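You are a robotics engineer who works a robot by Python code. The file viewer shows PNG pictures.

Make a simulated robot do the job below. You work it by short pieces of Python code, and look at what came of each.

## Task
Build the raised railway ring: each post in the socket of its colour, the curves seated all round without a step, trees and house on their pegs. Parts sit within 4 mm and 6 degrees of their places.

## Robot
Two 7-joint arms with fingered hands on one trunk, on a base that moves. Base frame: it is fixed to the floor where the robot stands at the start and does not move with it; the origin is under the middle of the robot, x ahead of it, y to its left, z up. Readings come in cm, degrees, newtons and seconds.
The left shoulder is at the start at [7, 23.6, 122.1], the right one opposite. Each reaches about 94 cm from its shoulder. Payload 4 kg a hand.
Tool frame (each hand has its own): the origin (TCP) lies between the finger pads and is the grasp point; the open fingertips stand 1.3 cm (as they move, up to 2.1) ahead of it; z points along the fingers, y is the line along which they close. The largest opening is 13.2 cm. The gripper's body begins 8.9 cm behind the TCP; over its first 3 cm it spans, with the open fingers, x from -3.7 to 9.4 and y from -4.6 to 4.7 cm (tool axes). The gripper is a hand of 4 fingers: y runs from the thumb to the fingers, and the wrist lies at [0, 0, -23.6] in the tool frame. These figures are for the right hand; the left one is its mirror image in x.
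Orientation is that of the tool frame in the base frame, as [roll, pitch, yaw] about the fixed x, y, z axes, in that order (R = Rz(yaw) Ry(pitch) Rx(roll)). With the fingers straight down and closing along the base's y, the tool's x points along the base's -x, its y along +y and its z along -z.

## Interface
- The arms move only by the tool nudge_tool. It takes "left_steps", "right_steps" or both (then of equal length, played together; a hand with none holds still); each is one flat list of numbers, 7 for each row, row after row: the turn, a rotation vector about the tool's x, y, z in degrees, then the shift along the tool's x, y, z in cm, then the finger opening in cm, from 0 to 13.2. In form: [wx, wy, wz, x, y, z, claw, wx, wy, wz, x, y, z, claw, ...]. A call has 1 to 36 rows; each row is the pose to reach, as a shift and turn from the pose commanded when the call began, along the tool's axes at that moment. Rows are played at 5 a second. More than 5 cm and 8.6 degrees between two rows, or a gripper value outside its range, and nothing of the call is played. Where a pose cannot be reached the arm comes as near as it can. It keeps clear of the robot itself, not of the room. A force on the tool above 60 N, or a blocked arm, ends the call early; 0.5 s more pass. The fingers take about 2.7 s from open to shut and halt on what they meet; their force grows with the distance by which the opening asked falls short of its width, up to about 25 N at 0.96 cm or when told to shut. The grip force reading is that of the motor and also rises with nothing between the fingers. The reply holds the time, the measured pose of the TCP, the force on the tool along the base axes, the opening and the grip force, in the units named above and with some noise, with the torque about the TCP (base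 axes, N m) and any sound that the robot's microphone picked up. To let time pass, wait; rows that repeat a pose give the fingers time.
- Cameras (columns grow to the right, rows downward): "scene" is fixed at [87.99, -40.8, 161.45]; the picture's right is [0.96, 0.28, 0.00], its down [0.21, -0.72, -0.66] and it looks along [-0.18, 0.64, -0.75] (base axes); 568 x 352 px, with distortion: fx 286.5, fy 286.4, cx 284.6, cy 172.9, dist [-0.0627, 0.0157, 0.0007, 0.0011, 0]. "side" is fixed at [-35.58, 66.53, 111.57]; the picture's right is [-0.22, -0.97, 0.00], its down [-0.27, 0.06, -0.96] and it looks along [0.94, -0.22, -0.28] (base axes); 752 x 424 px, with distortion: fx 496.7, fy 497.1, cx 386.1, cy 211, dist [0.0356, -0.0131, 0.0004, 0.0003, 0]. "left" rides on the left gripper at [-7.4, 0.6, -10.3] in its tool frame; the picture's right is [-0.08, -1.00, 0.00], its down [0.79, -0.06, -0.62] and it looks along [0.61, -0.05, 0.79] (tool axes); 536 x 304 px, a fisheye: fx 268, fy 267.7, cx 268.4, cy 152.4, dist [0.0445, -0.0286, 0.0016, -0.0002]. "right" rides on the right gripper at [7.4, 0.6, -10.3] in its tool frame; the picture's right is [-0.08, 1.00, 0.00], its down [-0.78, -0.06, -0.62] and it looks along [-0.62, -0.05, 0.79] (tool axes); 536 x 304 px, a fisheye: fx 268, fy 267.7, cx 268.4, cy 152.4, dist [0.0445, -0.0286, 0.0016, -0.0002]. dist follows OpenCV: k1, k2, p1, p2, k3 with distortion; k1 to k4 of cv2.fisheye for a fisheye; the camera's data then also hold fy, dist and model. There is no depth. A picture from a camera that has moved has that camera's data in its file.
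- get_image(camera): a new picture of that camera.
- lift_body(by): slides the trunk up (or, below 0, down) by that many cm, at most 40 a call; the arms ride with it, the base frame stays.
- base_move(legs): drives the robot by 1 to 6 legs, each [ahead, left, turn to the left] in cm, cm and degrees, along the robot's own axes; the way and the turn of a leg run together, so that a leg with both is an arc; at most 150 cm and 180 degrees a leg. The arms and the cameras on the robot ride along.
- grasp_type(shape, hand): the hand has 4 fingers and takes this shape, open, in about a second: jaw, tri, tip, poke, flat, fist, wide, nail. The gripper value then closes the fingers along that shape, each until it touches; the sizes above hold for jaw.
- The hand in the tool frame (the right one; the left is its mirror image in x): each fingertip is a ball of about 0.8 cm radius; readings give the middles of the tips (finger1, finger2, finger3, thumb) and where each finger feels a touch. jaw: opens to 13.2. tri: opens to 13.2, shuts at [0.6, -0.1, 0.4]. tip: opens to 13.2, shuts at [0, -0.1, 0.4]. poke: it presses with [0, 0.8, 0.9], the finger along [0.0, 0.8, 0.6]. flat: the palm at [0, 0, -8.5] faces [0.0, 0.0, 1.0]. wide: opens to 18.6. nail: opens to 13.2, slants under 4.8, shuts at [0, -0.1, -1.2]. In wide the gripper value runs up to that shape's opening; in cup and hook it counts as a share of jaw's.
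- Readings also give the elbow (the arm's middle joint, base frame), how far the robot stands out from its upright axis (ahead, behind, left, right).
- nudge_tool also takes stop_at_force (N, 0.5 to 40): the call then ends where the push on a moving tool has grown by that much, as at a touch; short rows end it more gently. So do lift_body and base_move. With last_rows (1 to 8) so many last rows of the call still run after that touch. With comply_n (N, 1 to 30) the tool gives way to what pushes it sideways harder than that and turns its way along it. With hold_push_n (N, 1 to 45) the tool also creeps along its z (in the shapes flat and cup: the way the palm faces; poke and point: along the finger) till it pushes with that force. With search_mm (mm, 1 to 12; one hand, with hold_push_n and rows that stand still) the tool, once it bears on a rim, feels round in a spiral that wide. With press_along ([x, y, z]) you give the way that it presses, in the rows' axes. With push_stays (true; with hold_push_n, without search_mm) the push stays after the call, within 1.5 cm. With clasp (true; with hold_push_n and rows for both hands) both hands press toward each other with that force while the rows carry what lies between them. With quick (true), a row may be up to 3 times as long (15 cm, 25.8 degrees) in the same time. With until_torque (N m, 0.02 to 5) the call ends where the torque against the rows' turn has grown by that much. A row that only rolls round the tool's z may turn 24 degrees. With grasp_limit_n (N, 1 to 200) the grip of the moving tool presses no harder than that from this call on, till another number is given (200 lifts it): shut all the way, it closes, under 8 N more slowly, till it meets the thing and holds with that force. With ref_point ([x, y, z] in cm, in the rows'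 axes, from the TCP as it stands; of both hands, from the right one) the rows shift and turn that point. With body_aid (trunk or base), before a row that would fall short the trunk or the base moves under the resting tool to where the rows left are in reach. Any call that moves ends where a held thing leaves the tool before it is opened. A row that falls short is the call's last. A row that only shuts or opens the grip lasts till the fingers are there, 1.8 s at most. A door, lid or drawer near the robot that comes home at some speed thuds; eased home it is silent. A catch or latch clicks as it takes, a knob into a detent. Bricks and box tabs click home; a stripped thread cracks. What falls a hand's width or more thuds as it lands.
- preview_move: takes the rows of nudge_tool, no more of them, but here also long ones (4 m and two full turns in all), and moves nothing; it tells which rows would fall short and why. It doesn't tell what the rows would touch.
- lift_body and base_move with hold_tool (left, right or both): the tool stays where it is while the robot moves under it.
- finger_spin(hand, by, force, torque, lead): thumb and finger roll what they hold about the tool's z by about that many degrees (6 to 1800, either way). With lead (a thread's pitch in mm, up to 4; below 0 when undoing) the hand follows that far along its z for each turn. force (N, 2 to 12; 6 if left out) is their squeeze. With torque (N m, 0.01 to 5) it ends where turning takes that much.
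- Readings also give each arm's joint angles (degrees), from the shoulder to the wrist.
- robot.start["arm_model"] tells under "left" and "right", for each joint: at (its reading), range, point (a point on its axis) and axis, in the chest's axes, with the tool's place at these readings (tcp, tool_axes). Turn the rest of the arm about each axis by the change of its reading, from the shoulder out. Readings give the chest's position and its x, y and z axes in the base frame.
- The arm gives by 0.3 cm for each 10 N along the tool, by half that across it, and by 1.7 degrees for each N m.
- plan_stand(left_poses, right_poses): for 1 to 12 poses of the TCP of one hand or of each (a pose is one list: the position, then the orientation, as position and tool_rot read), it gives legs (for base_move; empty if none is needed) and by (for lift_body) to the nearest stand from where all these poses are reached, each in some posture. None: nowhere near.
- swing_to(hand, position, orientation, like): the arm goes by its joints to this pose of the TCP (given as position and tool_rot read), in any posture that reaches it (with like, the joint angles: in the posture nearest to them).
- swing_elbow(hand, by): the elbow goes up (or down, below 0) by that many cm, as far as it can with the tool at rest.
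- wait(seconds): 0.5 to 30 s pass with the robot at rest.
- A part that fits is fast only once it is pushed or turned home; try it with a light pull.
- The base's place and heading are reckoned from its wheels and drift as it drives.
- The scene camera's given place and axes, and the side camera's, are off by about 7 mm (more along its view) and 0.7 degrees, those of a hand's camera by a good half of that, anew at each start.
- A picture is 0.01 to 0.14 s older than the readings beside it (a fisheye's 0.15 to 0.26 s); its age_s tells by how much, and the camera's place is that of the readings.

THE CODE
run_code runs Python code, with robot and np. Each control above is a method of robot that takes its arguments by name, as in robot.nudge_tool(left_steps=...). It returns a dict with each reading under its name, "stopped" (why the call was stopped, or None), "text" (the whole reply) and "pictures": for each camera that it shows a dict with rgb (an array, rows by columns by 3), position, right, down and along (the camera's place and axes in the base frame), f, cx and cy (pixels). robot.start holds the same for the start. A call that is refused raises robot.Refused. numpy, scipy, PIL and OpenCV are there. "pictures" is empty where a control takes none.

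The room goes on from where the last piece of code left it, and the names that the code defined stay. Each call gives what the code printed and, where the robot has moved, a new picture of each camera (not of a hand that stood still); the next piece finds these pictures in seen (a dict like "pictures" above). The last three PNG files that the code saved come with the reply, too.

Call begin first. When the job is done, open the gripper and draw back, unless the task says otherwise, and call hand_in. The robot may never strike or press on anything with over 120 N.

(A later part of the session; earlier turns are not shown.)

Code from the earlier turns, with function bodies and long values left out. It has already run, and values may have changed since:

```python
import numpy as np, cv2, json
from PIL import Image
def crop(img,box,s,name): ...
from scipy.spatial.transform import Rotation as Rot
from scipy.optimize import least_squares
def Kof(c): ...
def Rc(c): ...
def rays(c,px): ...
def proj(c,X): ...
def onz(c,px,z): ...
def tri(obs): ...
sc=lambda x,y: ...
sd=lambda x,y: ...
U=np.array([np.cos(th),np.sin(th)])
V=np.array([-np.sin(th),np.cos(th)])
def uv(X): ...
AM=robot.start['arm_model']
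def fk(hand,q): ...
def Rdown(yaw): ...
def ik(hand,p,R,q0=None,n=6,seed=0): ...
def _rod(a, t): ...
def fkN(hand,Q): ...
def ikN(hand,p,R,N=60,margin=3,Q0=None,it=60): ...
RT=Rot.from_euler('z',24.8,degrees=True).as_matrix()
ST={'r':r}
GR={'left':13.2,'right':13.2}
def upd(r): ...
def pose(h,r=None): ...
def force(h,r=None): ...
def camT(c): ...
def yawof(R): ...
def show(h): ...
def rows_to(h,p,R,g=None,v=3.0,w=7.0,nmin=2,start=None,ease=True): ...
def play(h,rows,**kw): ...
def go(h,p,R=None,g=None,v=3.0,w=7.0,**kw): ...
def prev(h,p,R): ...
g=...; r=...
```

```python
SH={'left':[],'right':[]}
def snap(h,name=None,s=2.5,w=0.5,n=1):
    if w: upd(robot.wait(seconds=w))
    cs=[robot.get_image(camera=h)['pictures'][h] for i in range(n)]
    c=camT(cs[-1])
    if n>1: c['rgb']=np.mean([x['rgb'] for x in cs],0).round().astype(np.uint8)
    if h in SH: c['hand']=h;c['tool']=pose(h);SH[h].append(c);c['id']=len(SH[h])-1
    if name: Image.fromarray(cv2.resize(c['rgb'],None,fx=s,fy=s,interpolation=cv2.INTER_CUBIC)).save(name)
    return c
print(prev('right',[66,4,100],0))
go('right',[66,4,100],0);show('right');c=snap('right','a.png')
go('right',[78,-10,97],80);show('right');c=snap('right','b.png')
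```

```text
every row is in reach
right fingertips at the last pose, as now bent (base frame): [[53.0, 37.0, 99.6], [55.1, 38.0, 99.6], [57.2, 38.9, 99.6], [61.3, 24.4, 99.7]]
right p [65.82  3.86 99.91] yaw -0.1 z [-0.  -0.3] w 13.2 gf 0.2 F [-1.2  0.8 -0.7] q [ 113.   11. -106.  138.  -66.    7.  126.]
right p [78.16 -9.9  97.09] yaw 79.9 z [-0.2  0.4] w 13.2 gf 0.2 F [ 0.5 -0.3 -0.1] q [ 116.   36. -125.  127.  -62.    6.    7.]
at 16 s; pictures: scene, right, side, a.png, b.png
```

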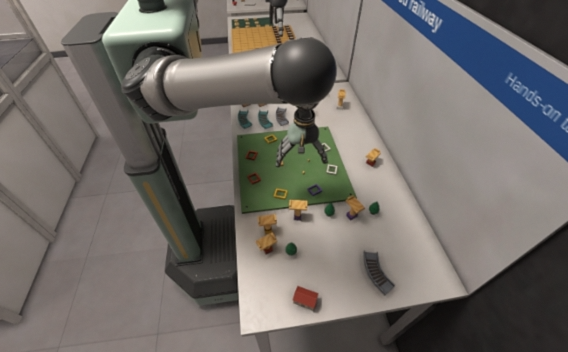

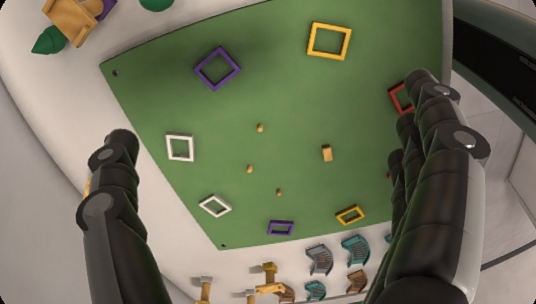

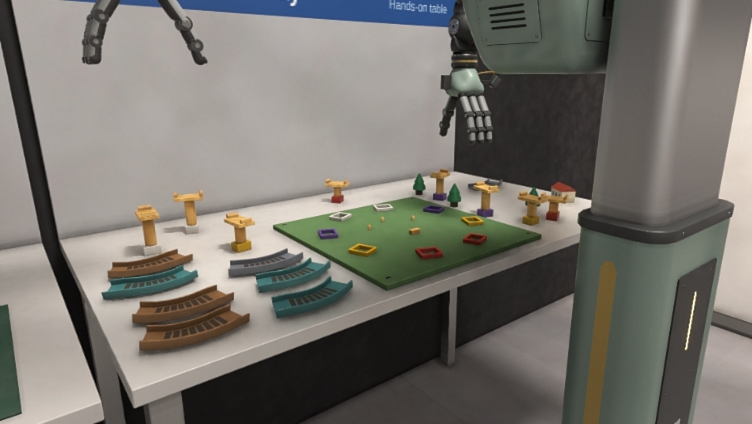

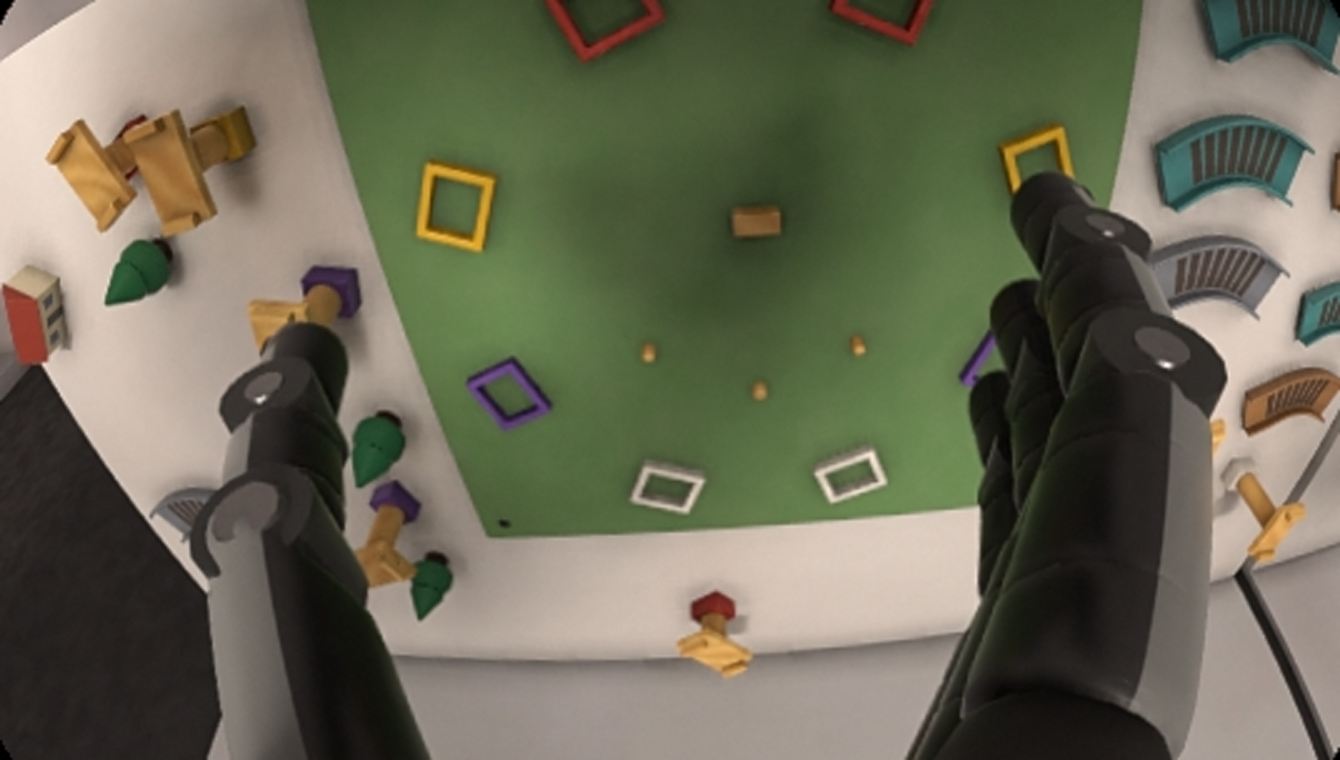

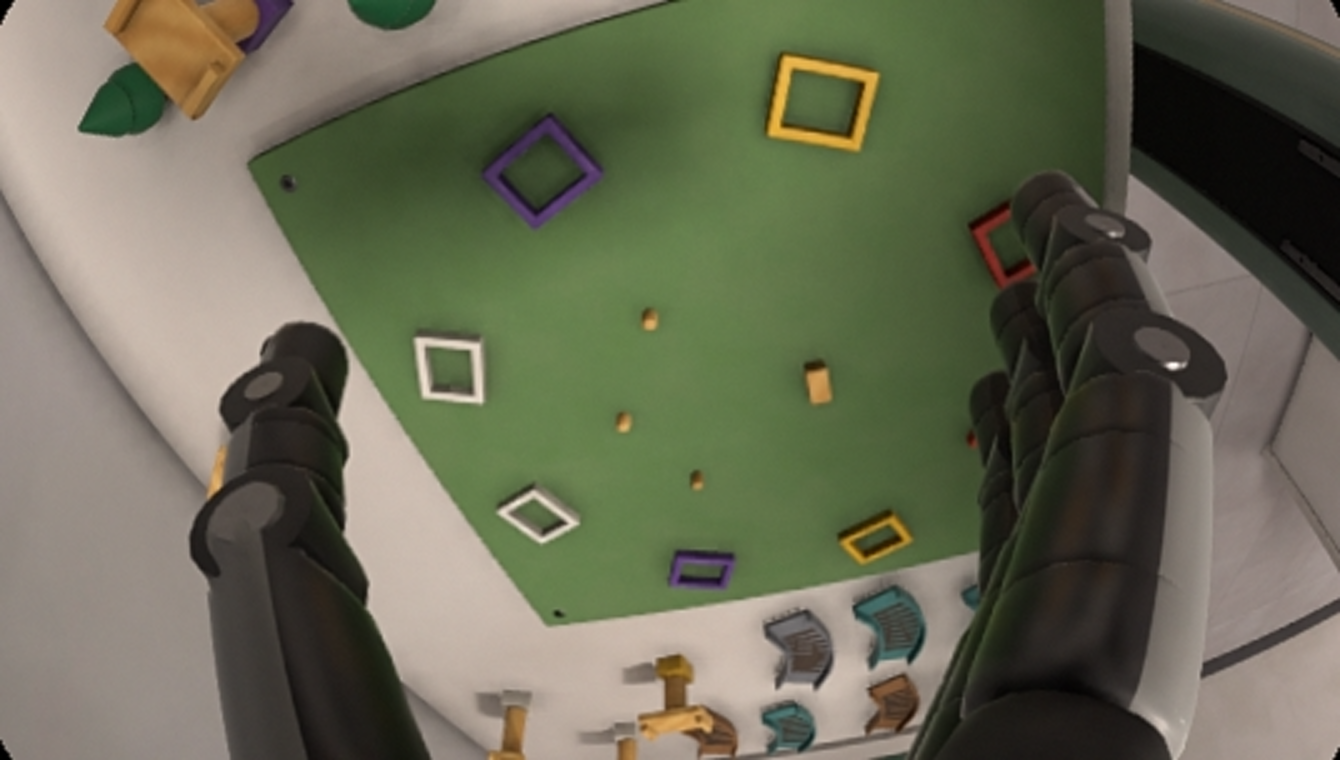

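```python
for p,y in [([78,0,90],120),([86,2,92],170),([84,6,92],215),([80,4,88],160),([76,8,88],80),([78,6,88],30),([82,6,88],-10),([76,8,92],-50)]:
    go('right',p,y);show('right');c=snap('right')
def sheet(cs,name,cols=2,s=1.4):
    ims=[cv2.resize(c['rgb'] if isinstance(c,dict) else c,None,fx=s,fy=s,interpolation=cv2.INTER_CUBIC) for c in cs]
    H=max(i.shape[0] for i in ims);W=max(i.shape[1] for i in ims)
    ims=[np.pad(i,((0,H-i.shape[0]),(0,W-i.shape[1]),(0,0))) for i in ims]
    while len(ims)%cols: ims.append(np.zeros_like(ims[0]))
    Image.fromarray(np.vstack([np.hstack(ims[i:i+cols]) for i in range(0,len(ims),cols)])).save(name)
sheet(SH['right'][2:],'a.png')
```

```text
right p [78.16 -0.21 90.03] yaw 120.3 z [0.1 0.1] w 13.2 gf 0.1 F [-0.9  0.3 -0.2] q [ 106.   17. -126.  117.  -56.    0.  -24.]
right p [85.7   2.14 92.01] yaw 170.2 z [-0.2 -0.4] w 13.2 gf 0.1 F [-0.4 -0.1  0.2] q [ 110.   10. -129.  102.  -53.   12.  -80.]
right p [83.97  6.09 91.96] yaw -145.1 z [-0.   0.2] w 13.2 gf 0.0 F [-0.3  0.7  0.2] q [ 110.    5. -129.  102.  -50.   12. -119.]
right p [80.1   3.91 87.85] yaw 160.0 z [ 0.1 -0. ] w 13.2 gf 0.0 F [-0.1  0.7  0.1] q [ 102.   10. -124.  108.  -56.    2.  -65.]
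right p [76.07  7.89 88.09] yaw 80.2 z [0.2 0.1] w 13.2 gf 0.0 F [ 0.1 -0.   0.2] q [  92.    8. -112.  108.  -69.   -5.   20.]
right p [78.09  5.96 88.08] yaw 30.1 z [-0.3 -0.2] w 13.2 gf 0.0 F [-0.5  0.  -0.9] q [  91.   12. -111.  107.  -70.   -4.   65.]
right p [82.13  5.84 87.86] yaw -10.2 z [ 0.2 -0.1] w 13.2 gf 0.0 F [-0.5  0.   0.1] q [  89.   12. -108.   99.  -72.   -4.   97.]
right p [75.98  8.19 92.16] yaw -50.2 z [-0.1  0.3] w 13.2 gf 0.0 F [ 0.7 -0.4  0.1] q [  98.    9. -109.  112.  -70.    0.  153.]
at 39 s; pictures: scene, right, side, a.png
```

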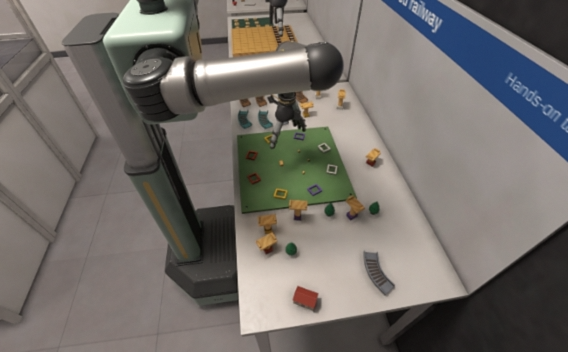

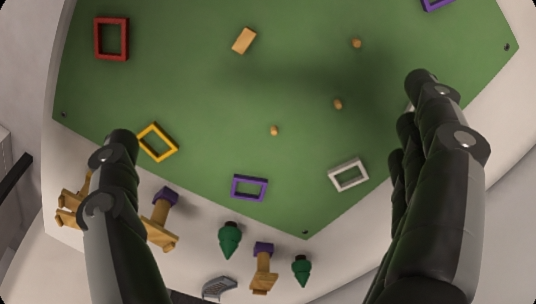

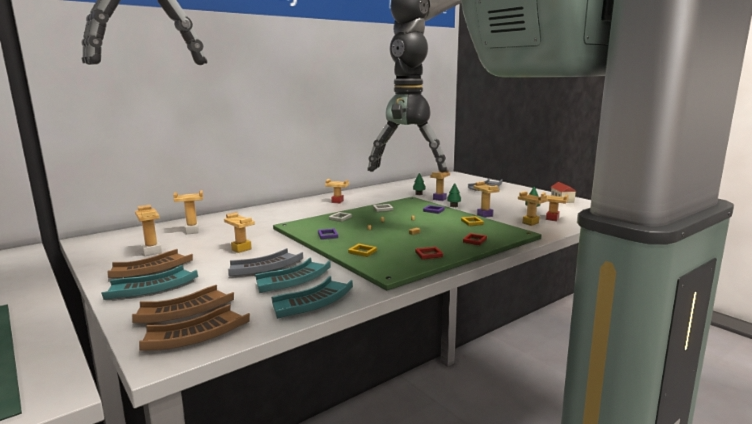

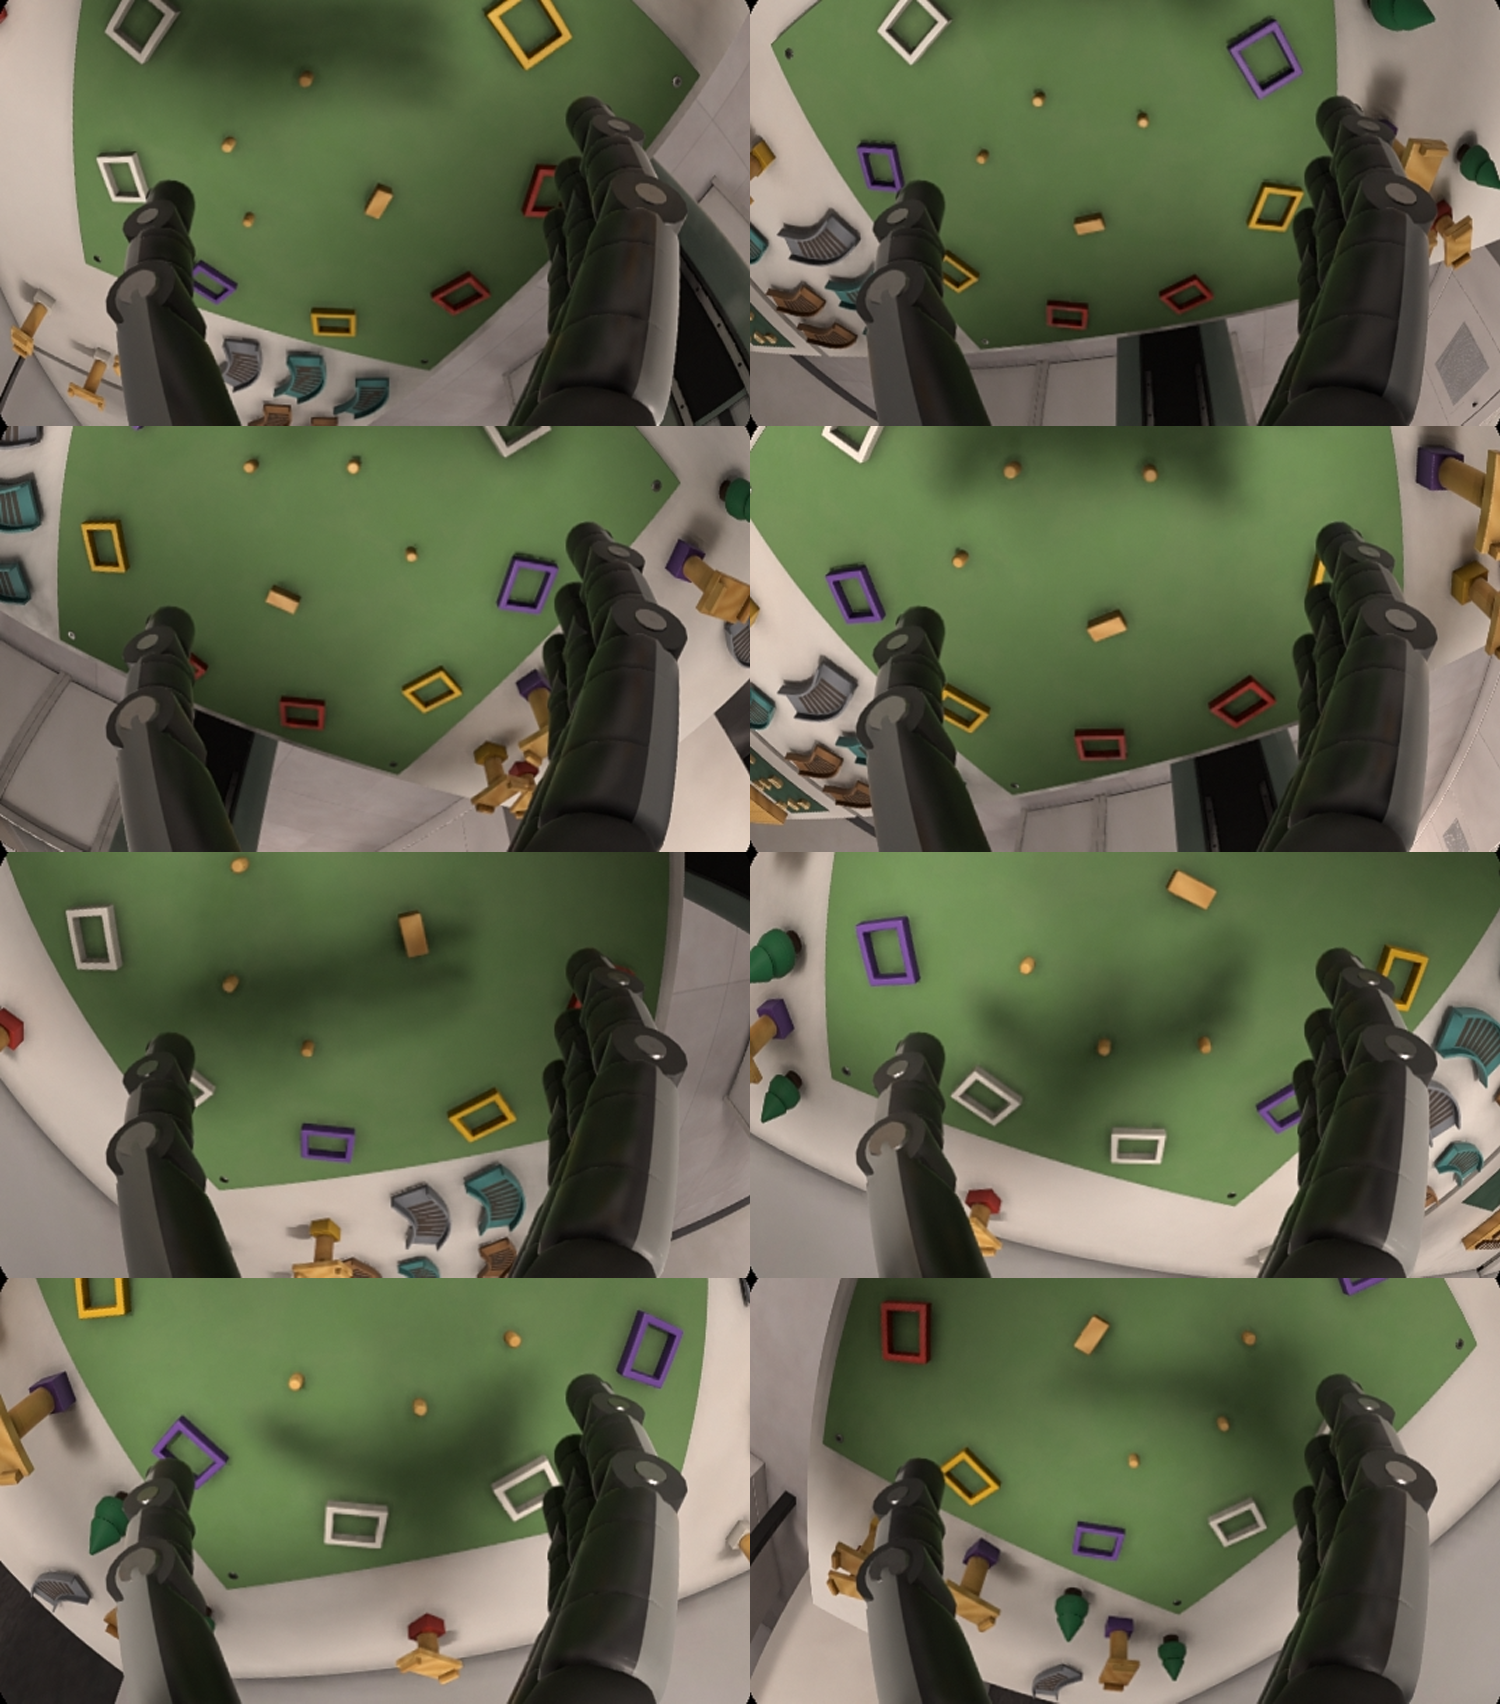

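```python
from scipy.spatial import ConvexHull
from scipy.ndimage import map_coordinates, gaussian_filter
CAL={'left':np.zeros(6),'right':np.zeros(6)}   # camera-frame correction: shift (cm), rotvec (deg)
def cal(c,x=None):
    if 'hand' not in c: return c
    x=CAL[c['hand']] if x is None else x
    R=Rc(c);d=dict(c);d.pop('hand');d['position']=c['position']+R@x[:3];R2=R@Rot.from_rotvec(x[3:6],degrees=True).as_matrix()
    d['right'],d['down'],d['along']=R2.T;return d
def Rz(a): return Rot.from_euler('z',a,degrees=True).as_matrix()
BE=[(0,1),(1,2),(2,3),(3,0),(4,5),(5,6),(6,7),(7,4),(0,4),(1,5),(2,6),(3,7)]
def box(x0,x1,y0,y1,z0,z1): return np.array([[x0,y0,z0],[x1,y0,z0],[x1,y1,z0],[x0,y1,z0],[x0,y0,z1],[x1,y0,z1],[x1,y1,z1],[x0,y1,z1]],float)
def bedges(b,idx=None): return [np.array([b[i],b[j]]) for k,(i,j) in enumerate(BE) if idx is None or k in idx]
def cyl(r0,r1,z0,z1,n=16):
    a=np.arange(n)*2*np.pi/n;return np.r_[np.c_[r0*np.cos(a),r0*np.sin(a),np.full(n,z0)],np.c_[r1*np.cos(a),r1*np.sin(a),np.full(n,z1)]]
def ring(r,z,n=16):
    a=np.arange(n+1)*2*np.pi/n;p=np.c_[r*np.cos(a),r*np.sin(a),np.full(n+1,z)];return [p[i:i+2] for i in range(n)]
def cylsil(r0,r1,z0,z1,cp): # silhouette edges of a cone frustum about z seen from cp (local)
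    d=np.hypot(cp[0],cp[1]);a=np.arctan2(cp[1],cp[0]);rc=r0+(r1-r0)*(cp[2]-z0)/(z1-z0);b=np.arccos(np.clip(rc/d,-1,1))
    return [np.array([[r0*np.cos(t),r0*np.sin(t),z0],[r1*np.cos(t),r1*np.sin(t),z1]]) for t in (a+b,a-b)]
def xf(L,R,t): return [l@R.T+t for l in L]
def visible(X,cp,solids,eps=0.03):
    ok=np.ones(len(X),bool);D=cp-X
    for s in solids:
        E=ConvexHull(s).equations;num=-(X@E[:,:3].T+E[:,3]+eps);den=D@E[:,:3].T
        with np.errstate(divide='ignore',invalid='ignore'): t=num/den
        lo=np.where(den<0,t,-1e9).max(1);hi=np.where(den>0,t,1e9).min(1)
        ok&=~((np.maximum(lo,0)<np.minimum(hi,1)))
    return ok
def fingermask(c):
    if 'fm' in c: return c['fm']
    im=cv2.GaussianBlur(c['rgb'],(0,0),1).astype(int);m=((im.max(2)<62)&(im.max(2)-im.min(2)<16)).astype(np.uint8)
    m=cv2.morphologyEx(m,cv2.MORPH_OPEN,np.ones((3,3)));m=cv2.morphologyEx(m,cv2.MORPH_CLOSE,np.ones((13,13)))
    n,lab,st,_=cv2.connectedComponentsWithStats(m);m=np.isin(lab,[i for i in range(1,n) if st[i,4]>900]).astype(np.uint8)
    return cv2.dilate(m,np.ones((7,7)))>0
def samples(model,x,c,step=3.0):
    E,S=model(x,c['position']);E=np.array(E)
    pa=proj(c,E[:,0]);pb=proj(c,E[:,1]);Ln=np.linalg.norm(pa-pb,axis=1);I=[];Tt=[]
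    H,W=c['rgb'].shape[:2]
    for i,l in enumerate(Ln):
        if l<1.2 or l>600: continue
        n=max(1,int(l/step));I+=[i]*n;Tt+=list((np.arange(n)+.5)/n)
    I=np.array(I,int);Tt=np.array(Tt);X=E[I,0]*(1-Tt[:,None])+E[I,1]*Tt[:,None]
    p=proj(c,X);ok=(p[:,0]>4)&(p[:,0]<W-5)&(p[:,1]>4)&(p[:,1]<H-5)&((X-c['position'])@c['along']>1)
    I,Tt,X,p=I[ok],Tt[ok],X[ok],p[ok]
    ok=visible(X,c['position'],S) if len(X) else np.zeros(0,bool)
    if c['model']=='fisheye' and len(X): ok&=~fingermask(c)[p[:,1].round().astype(int),p[:,0].round().astype(int)]
    I,Tt,X,p=I[ok],Tt[ok],X[ok],p[ok]
    d=E[I,1]-E[I,0];t=proj(c,X+0.01*d/np.linalg.norm(d,axis=1)[:,None])-p;t/=np.linalg.norm(t,axis=1)[:,None]+1e-12
    return I,Tt,p,np.c_[-t[:,1],t[:,0]]
def search(c,p,n,rng,thr=4):
    im=gaussian_filter(np.sqrt(c['rgb'].astype(float)*128),(0.5,0.5,0));s=np.arange(-rng-0.5,rng+0.51,0.25);t=np.c_[n[:,1],-n[:,0]]
    pr=0
    for o in (-1,0,1):
        q=p[:,None]+s[None,:,None]*n[:,None]+o*t[:,None]
        pr=pr+np.stack([map_coordinates(im[...,k],[q[...,1],q[...,0]],order=1,mode='nearest') for k in range(3)],-1)/3
    pr=gaussian_filter(pr,(0,1.5,0));g=np.linalg.norm(np.gradient(pr,0.25,axis=1),axis=2)
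    lm=np.zeros_like(g,bool);lm[:,1:-1]=(g[:,1:-1]>=g[:,:-2])&(g[:,1:-1]>g[:,2:])
    sc_=np.sqrt(g)*lm*np.exp(-0.5*(s/(0.7*rng))**2);k=np.clip(sc_.argmax(1),1,len(s)-2);i=np.arange(len(p))
    a,b,d=g[i,k-1],g[i,k],g[i,k+1];off=np.clip(0.5*(a-d)/np.minimum(a-2*b+d,-1e-9),-1,1)
    return s[k]+0.25*off,(b>thr)&(sc_.max(1)>0),b
def fit(model,x0,cs,free=None,rngs=(5,3,2,1.5),camf=None,prior=None,verbose=True,step=3.0):
    x=np.array(x0,float);free=np.arange(len(x)) if free is None else np.array(free)
    camf=camf or (lambda x,c,i:cal(c))
    for rng in rngs:
        D=[]
        for i,c in enumerate(cs):
            cc=camf(x,c,i);I,Tt,p,n=samples(model,x,cc,step)
            if len(I)==0: continue
            s,ok,g=search(cc,p,n,rng);D.append((i,I[ok],Tt[ok],(p+n*s[:,None])[ok],n[ok],np.sqrt(np.clip(g[ok]/15,0.2,1))))
        def f(y):
            z=x.copy();z[free]=y;out=[]
            for i,I,Tt,q,n,w in D:
                cc=camf(z,cs[i],i);E=np.array(model(z,cc['position'])[0]);X=E[I,0]*(1-Tt[:,None])+E[I,1]*Tt[:,None]
                out.append(((proj(cc,X)-q)*n).sum(1)*w)
            if prior: out.append(prior(z))
            return np.concatenate(out)
        s=least_squares(f,x[free],loss='cauchy',f_scale=max(0.4,rng/4),max_nfev=8,diff_step=None,x_scale='jac');x[free]=s.x
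    if verbose: print('n',len(s.fun),'med %.2f'%np.median(np.abs(s.fun)),'inl %.2f'%(np.abs(s.fun)<0.7).mean())
    return x
def overlay(model,x,c,s=4,pad=25,bx=None,col=(255,0,255)):
    c=cal(c);I,Tt,p,n=samples(model,x,c,1.5)
    H,W=c['rgb'].shape[:2]
    if bx is None:
        bx=(0,0,W,H) if len(p)==0 else (max(0,int(p[:,0].min())-pad),max(0,int(p[:,1].min())-pad),min(W,int(p[:,0].max())+pad),min(H,int(p[:,1].max())+pad))
    im=cv2.resize(c['rgb'][bx[1]:bx[3],bx[0]:bx[2]],None,fx=s,fy=s,interpolation=cv2.INTER_CUBIC)
    for q in p: cv2.circle(im,(int(round((q[0]-bx[0]+.5)*s-.5)),int(round((q[1]-bx[1]+.5)*s-.5))),1,col,-1)
    return im
# rough: blobs
guess={k:np.r_[uv(np.array(v))[0],77.0] for k,v in dict(redL=[51.36,37.6],redR=[56.66,25.77],yelR=[68.68,21.46],purR=[80.51,26.97],whR=[84.9,39.23],whL=[79.47,51.07],purL=[67.42,55.38],yelL=[55.67,49.92],hpeg=[64.37,36.81],pegR=[74.38,34.28],pegM=[74.69,41.66],pegL=[69.48,45.89]).items()}
def blobs(c):
    im=cv2.GaussianBlur(c['rgb'],(0,0),0.7).astype(float);m=((im[...,1]-im[...,0])/(im[...,1]+im[...,0]+1)<0.06).astype(np.uint8)
    cn,_=cv2.findContours(m,cv2.RETR_LIST,cv2.CHAIN_APPROX_NONE);out=[];H,W=m.shape
    for k in cn:
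        a=cv2.contourArea(k,True);x,y,w,h=cv2.boundingRect(k)
        if -4000<a<-15 and x>1 and y>1 and x+w<W-1 and y+h<H-1:
            M=cv2.moments(cv2.convexHull(k));out.append((M['m10']/M['m00'],M['m01']/M['m00'],-a))
    return np.array(out)
names=list(guess)
def getobs(cs,G,tol=2.0):
    obs=[]
    for i,c in enumerate(cs):
        B=blobs(c)
        if len(B)==0: continue
        X=onz(cal(c),B[:,:2],77)
        for j,k in enumerate(names):
            d=np.linalg.norm(X[:,:2]-G[j][:2],axis=1)
            if d.min()<tol: obs.append((i,j,B[d.argmin(),:2]))
    return obs
cs=SH['right'][:10];G=np.array([guess[k] for k in names]);obs=getobs(cs,G,2.5);print(len(obs))
def f(x):
    C=[cal(c,x[:6]) for c in cs];X=x[6:].reshape(-1,3)
    return np.concatenate([proj(C[i],X[j])[0]-p for i,j,p in obs]+[x[:6]/0.6])
s=least_squares(f,np.r_[np.zeros(6),G.ravel()],loss='soft_l1');print(s.x[:6],np.median(np.abs(s.fun)),np.abs(s.fun).max())
G=s.x[6:].reshape(-1,3);CAL['right']=s.x[:6].copy()
C0=G[:8].mean(0)
for k,g in zip(names,G): print(k,g,guess[k],'r %.2f a %.1f'%(np.hypot(*(g-C0)[:2]),np.degrees(np.arctan2(g[1]-C0[1],g[0]-C0[0]))))
print(C0)
```

```text
67
[ 0.16  0.27  0.34  0.12  0.32 -0.2 ] 0.4585110179511105 1.590934714469313
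redL [50.53 26.53 64.23] [62.39 12.59 77.  ] r 30.78 a 146.7
redR [62.07  1.25 77.73] [62.24 -0.37 77.  ] r 16.48 a -149.4
yelR [71.41 -7.65 77.75] [71.35 -9.33 77.  ] r 17.96 a -105.7
purR [84.42 -7.53 77.77] [84.4  -9.29 77.  ] r 19.00 a -64.6
whR [93.43  1.82 77.74] [93.53  0.   77.  ] r 18.86 a -24.5
whL [93.43 14.98 77.53] [93.56 13.03 77.  ] r 17.98 a 17.3
purL [83.88 23.72 77.82] [84.43 21.99 77.  ] r 16.02 a 61.6
yelL [70.93 23.93 77.45] [71.48 21.97 77.  ] r 15.26 a 110.4
hpeg [73.67  7.99 77.9 ] [73.87  6.42 77.  ] r 3.07 a -147.6
pegR [81.76  1.59 77.85] [81.9  -0.08 77.  ] r 9.74 a -55.7
pegM [85.15  8.15 77.83] [85.28  6.49 77.  ] r 9.01 a -9.5
pegL [82.06 14.14 77.8 ] [82.32 12.51 77.  ] r 7.34 a 37.9
[76.26  9.63 76.  ]
at 39 s; pictures: none, as the robot has not moved
```

```python
G[0]=[62.1,14.3,77.75];obs=getobs(cs,G,1.2);print(len(obs))
s=least_squares(f,np.r_[CAL['right'],G.ravel()],loss='soft_l1');print(s.x[:6],np.median(np.abs(s.fun)),np.abs(s.fun).max())
G=s.x[6:].reshape(-1,3);CAL['right']=s.x[:6].copy();C0=G[:8].mean(0)
for k,g in zip(names,G): print(k,g,'r %.2f a %.1f'%(np.hypot(*(g-C0)[:2]),np.degrees(np.arctan2(g[1]-C0[1],g[0]-C0[0]))))
print(C0)
# board params: cu,cv,ztop(board),ang,R,outer radial,outer tang,wall,h
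def m_sock(x,cp):
    cu,cv_,z,a,R,orad,otan,w,h=x[:9];E=[];S=[]
    for k in range(8):
        M=Rz(a+22.5+45*k);t=np.array([cu,cv_,z])+M@[R,0,0]
        E+=xf(bedges(box(-orad/2,orad/2,-otan/2,otan/2,0,h),range(8))+bedges(box(-orad/2+w,orad/2-w,-otan/2+w,otan/2-w,0,h),range(4,8)),M,t)
        S+=xf([box(-orad/2,-orad/2+w,-otan/2,otan/2,-1,h),box(orad/2-w,orad/2,-otan/2,otan/2,-1,h),box(-orad/2,orad/2,-otan/2,-otan/2+w,-1,h),box(-orad/2,orad/2,otan/2-w,otan/2,-1,h)],M,t)
    return E,S
xb=np.r_[C0[:2],C0[2]-0.35,0,17,3.5,4.1,0.5,0.7,CAL['right']]
xb=fit(m_sock,xb,cs,camf=lambda x,c,i:cal(c,x[9:15]),rngs=(3,2,2,1.5,1.5));print(xb)
CAL['right']=xb[9:15].copy()
sheet([overlay(m_sock,xb,cs[i],s=3,bx=(0,0,536,304)) for i in (1,3)],'a.png',1,1)
```

```text
72
[ 0.15  0.28  0.34  0.14  0.34 -0.22] 0.41703270808815773 1.5623045884805151
redL [61.82 14.24 77.57] r 17.03 a 158.8
redR [62.07  1.24 77.73] r 17.05 a -156.4
yelR [71.41 -7.66 77.74] r 16.94 a -111.8
purR [84.42 -7.53 77.77] r 16.99 a -66.7
whR [93.44  1.83 77.74] r 16.94 a -21.6
whL [93.43 14.99 77.53] r 17.19 a 23.7
purL [83.95 23.84 77.67] r 16.97 a 68.4
yelL [70.99 23.6  77.82] r 16.92 a 113.3
hpeg [73.67  7.98 77.9 ] r 4.02 a -178.8
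pegR [81.76  1.59 77.86] r 7.66 a -57.9
pegM [85.15  8.15 77.83] r 7.46 a 0.6
pegL [82.05 14.14 77.8 ] r 7.47 a 54.3
[77.69  8.07 77.7 ]
n 3590 med 0.44 inl 0.67
[77.67  8.06 72.98  0.02 16.91  3.73  3.84  0.52  0.71  0.23 -2.6   3.95 -0.07  0.22 -0.16]
at 39 s; pictures: a.png
```

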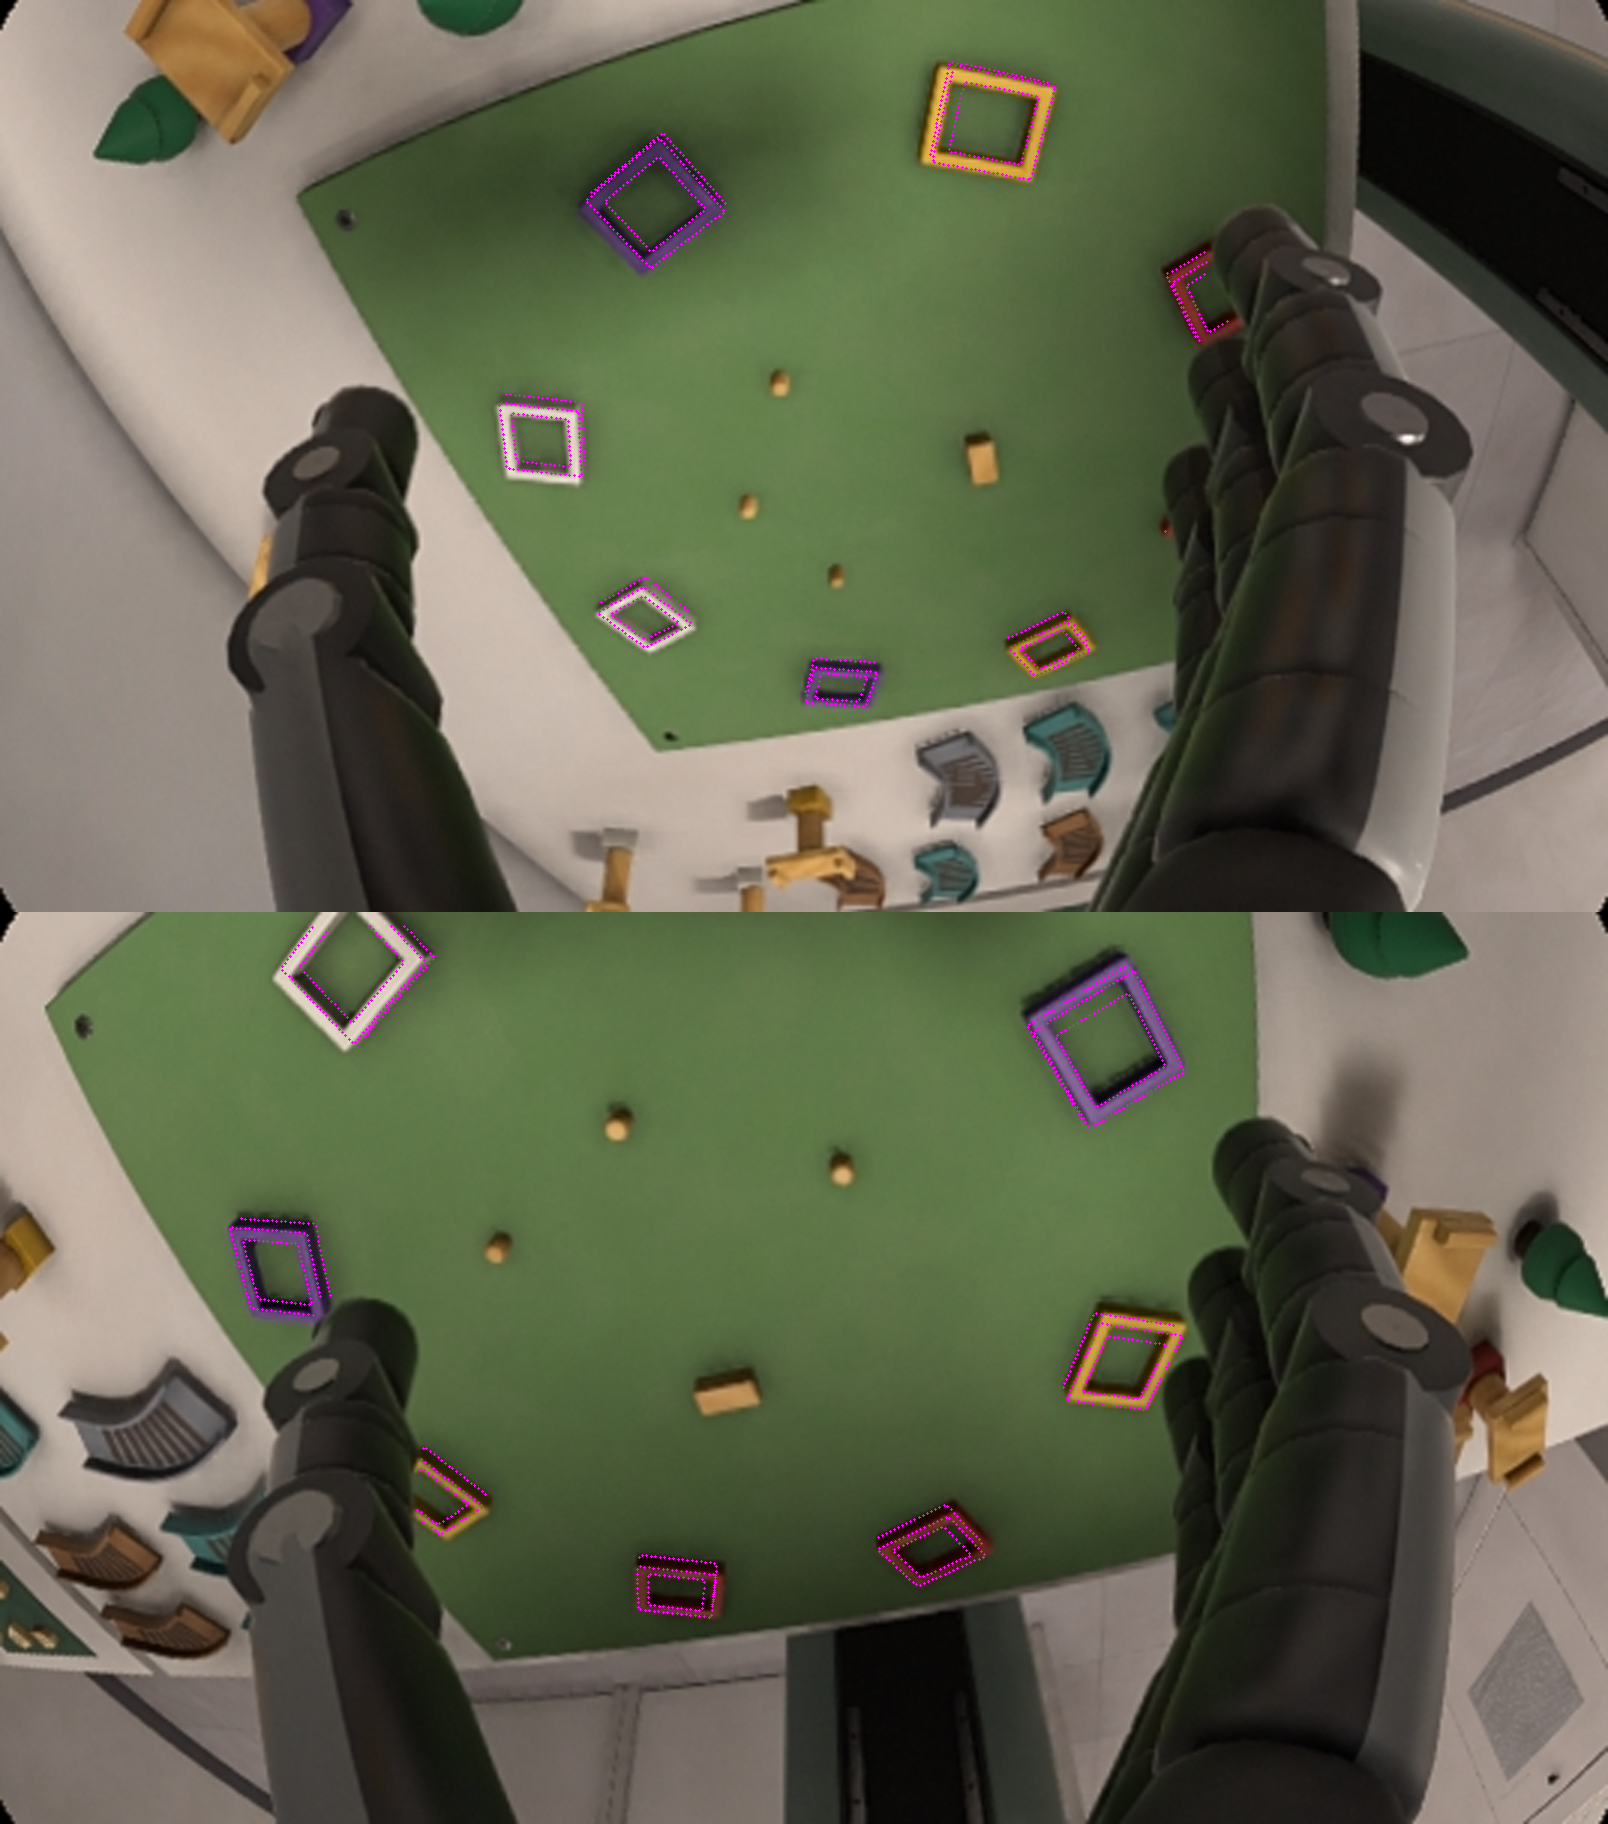

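```python
CAL['right']=np.array([0.15,0.28,0.34,0.14,0.34,-0.22])
def Rt(yaw,pitch=0,roll=0): # pitch>0 tips the fingers toward tool -x
    return Rdown(yaw)@Rot.from_euler('y',-pitch,degrees=True).as_matrix()@Rot.from_euler('x',roll,degrees=True).as_matrix()
for p,R in [([78,4,95],Rt(0,-30)),([74,0,90],Rt(20,-30)),([78,-2,92],Rt(90,-30)),([76,2,90],Rt(90,22)),([74,2,93],Rt(60,0,22)),([76,2,93],Rt(60,0,-22))]:
    t=prev('right',p,R)
    if not t.startswith('every'): print(t);continue
    go('right',p,R);show('right');c=snap('right')
go('right',[76,0,96],60)
sheet(SH['right'][10:],'a.png')
```

```text
right p [78.    3.99 94.86] yaw 0.2 z [-28.7  -0.1] w 13.2 gf 0.0 F [ 0.1 -0.  -0.9] q [ 100.    9. -118.   88.  -70.   41.   76.]
right p [74.14  0.01 89.98] yaw 20.1 z [-26.8  -9.9] w 13.2 gf 0.0 F [0.3 0.4 0.1] q [  99.    6. -124.   94.  -69.   34.   64.]
OFF by 0.42 
right p [77.65 -1.92 92.21] yaw 90.0 z [ -0.  -28.7] w 13.2 gf 0.0 F [ 0.1  0.4 -0.5] q [ 110.  -12. -132.  103.  -70.   20.   15.]
right p [75.95  1.85 89.94] yaw 89.8 z [ 0.2 21.5] w 13.2 gf 0.0 F [0.1 0.3 0.1] q [  99.   36. -125.  124.  -38.   -7.   -9.]
right p [74.16  1.92 92.91] yaw 60.1 z [ 18.5 -10.9] w 13.2 gf 0.1 F [-0.6 -0.1 -0.4] q [ 110.   -6. -122.  128.  -73.  -11.   70.]
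right p [76.14  2.13 93.23] yaw 60.2 z [-18.5  10.9] w 13.2 gf 0.1 F [ 0.3 -0.   0.3] q [ 103.   24. -120.  109.  -53.   23.   26.]
at 56 s; pictures: scene, right, side, a.png
```

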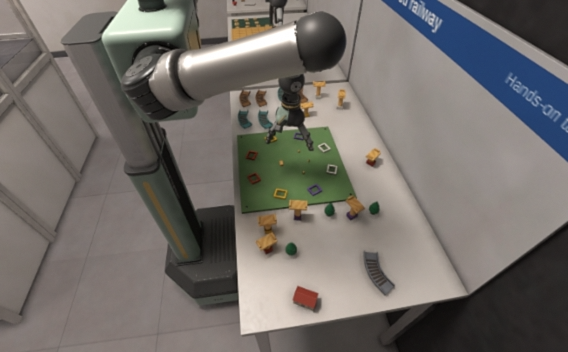

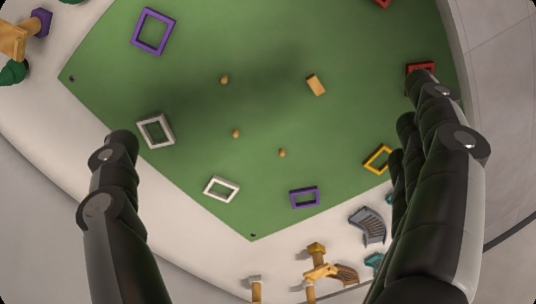

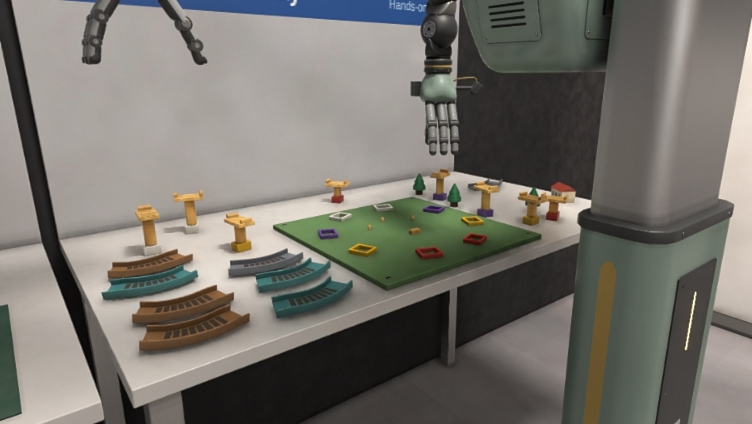

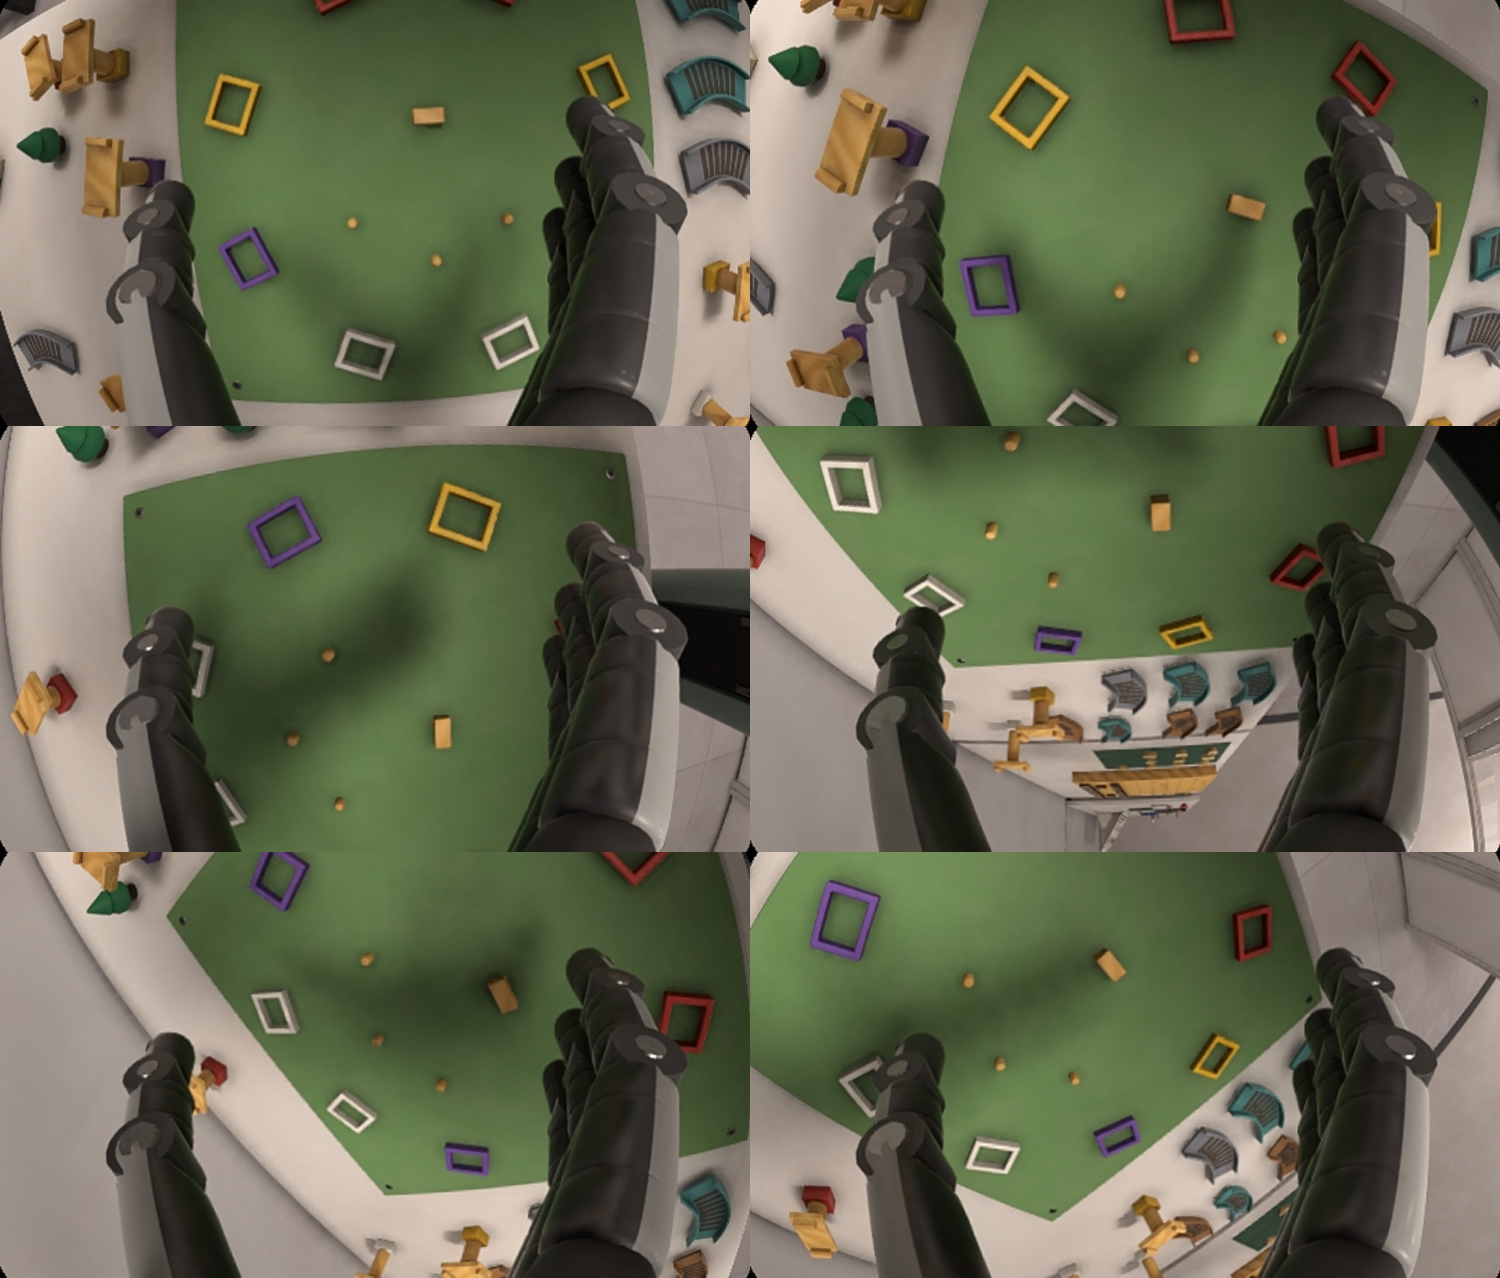

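```python
cs=SH['right'][:16]
xb=np.r_[77.69,8.07,77.35,0.95,17,3.6,4.1,0.5,0.7,CAL['right']]
xb=fit(m_sock,xb,cs,camf=lambda x,c,i:cal(c,x[9:15]),rngs=(2,2,1.5,1.5,1.5),prior=lambda x:x[9:15]/0.5);print(xb)
CAL['right']=xb[9:15].copy()
for c in cs:
    y=fit(m_sock,xb,[c],free=[0,1,2,3],rngs=(2,1.5),verbose=False);print(c['id'],(y-xb)[:4])
sheet([overlay(m_sock,xb,cs[i],s=3,bx=(0,0,536,304)) for i in (1,3)],'a.png',1,1)
```

```text
n 6536 med 0.43 inl 0.71
[77.67  8.07 77.15  0.88 16.94  3.75  4.33  0.52  0.7   0.26 -0.07  0.68 -0.16  0.16 -0.25]
0 [ 0.04  0.13  0.   -0.1 ]
1 [ 0.1   0.04  0.03 -0.18]
2 [-0.06 -0.14 -0.13 -0.11]
3 [ 0.05  0.04  0.01 -0.02]
4 [-0.08 -0.01 -0.05  0.02]
5 [ 0.04 -0.19 -0.04 -0.02]
6 [ 0.03  0.02 -0.01 -0.09]
7 [-0.04  0.01  0.04  0.05]
8 [ 0.01 -0.05 -0.08  0.07]
9 [ 0.04 -0.13  0.03 -0.02]
10 [-0.01  0.07  0.03 -0.02]
11 [ 0.02 -0.02  0.02  0.02]
12 [-0.07 -0.04  0.09 -0.01]
13 [-0.01  0.03  0.1  -0.07]
14 [-0.    0.12 -0.08 -0.09]
15 [ 0.03 -0.11 -0.08 -0.11]
at 56 s; pictures: a.png
```

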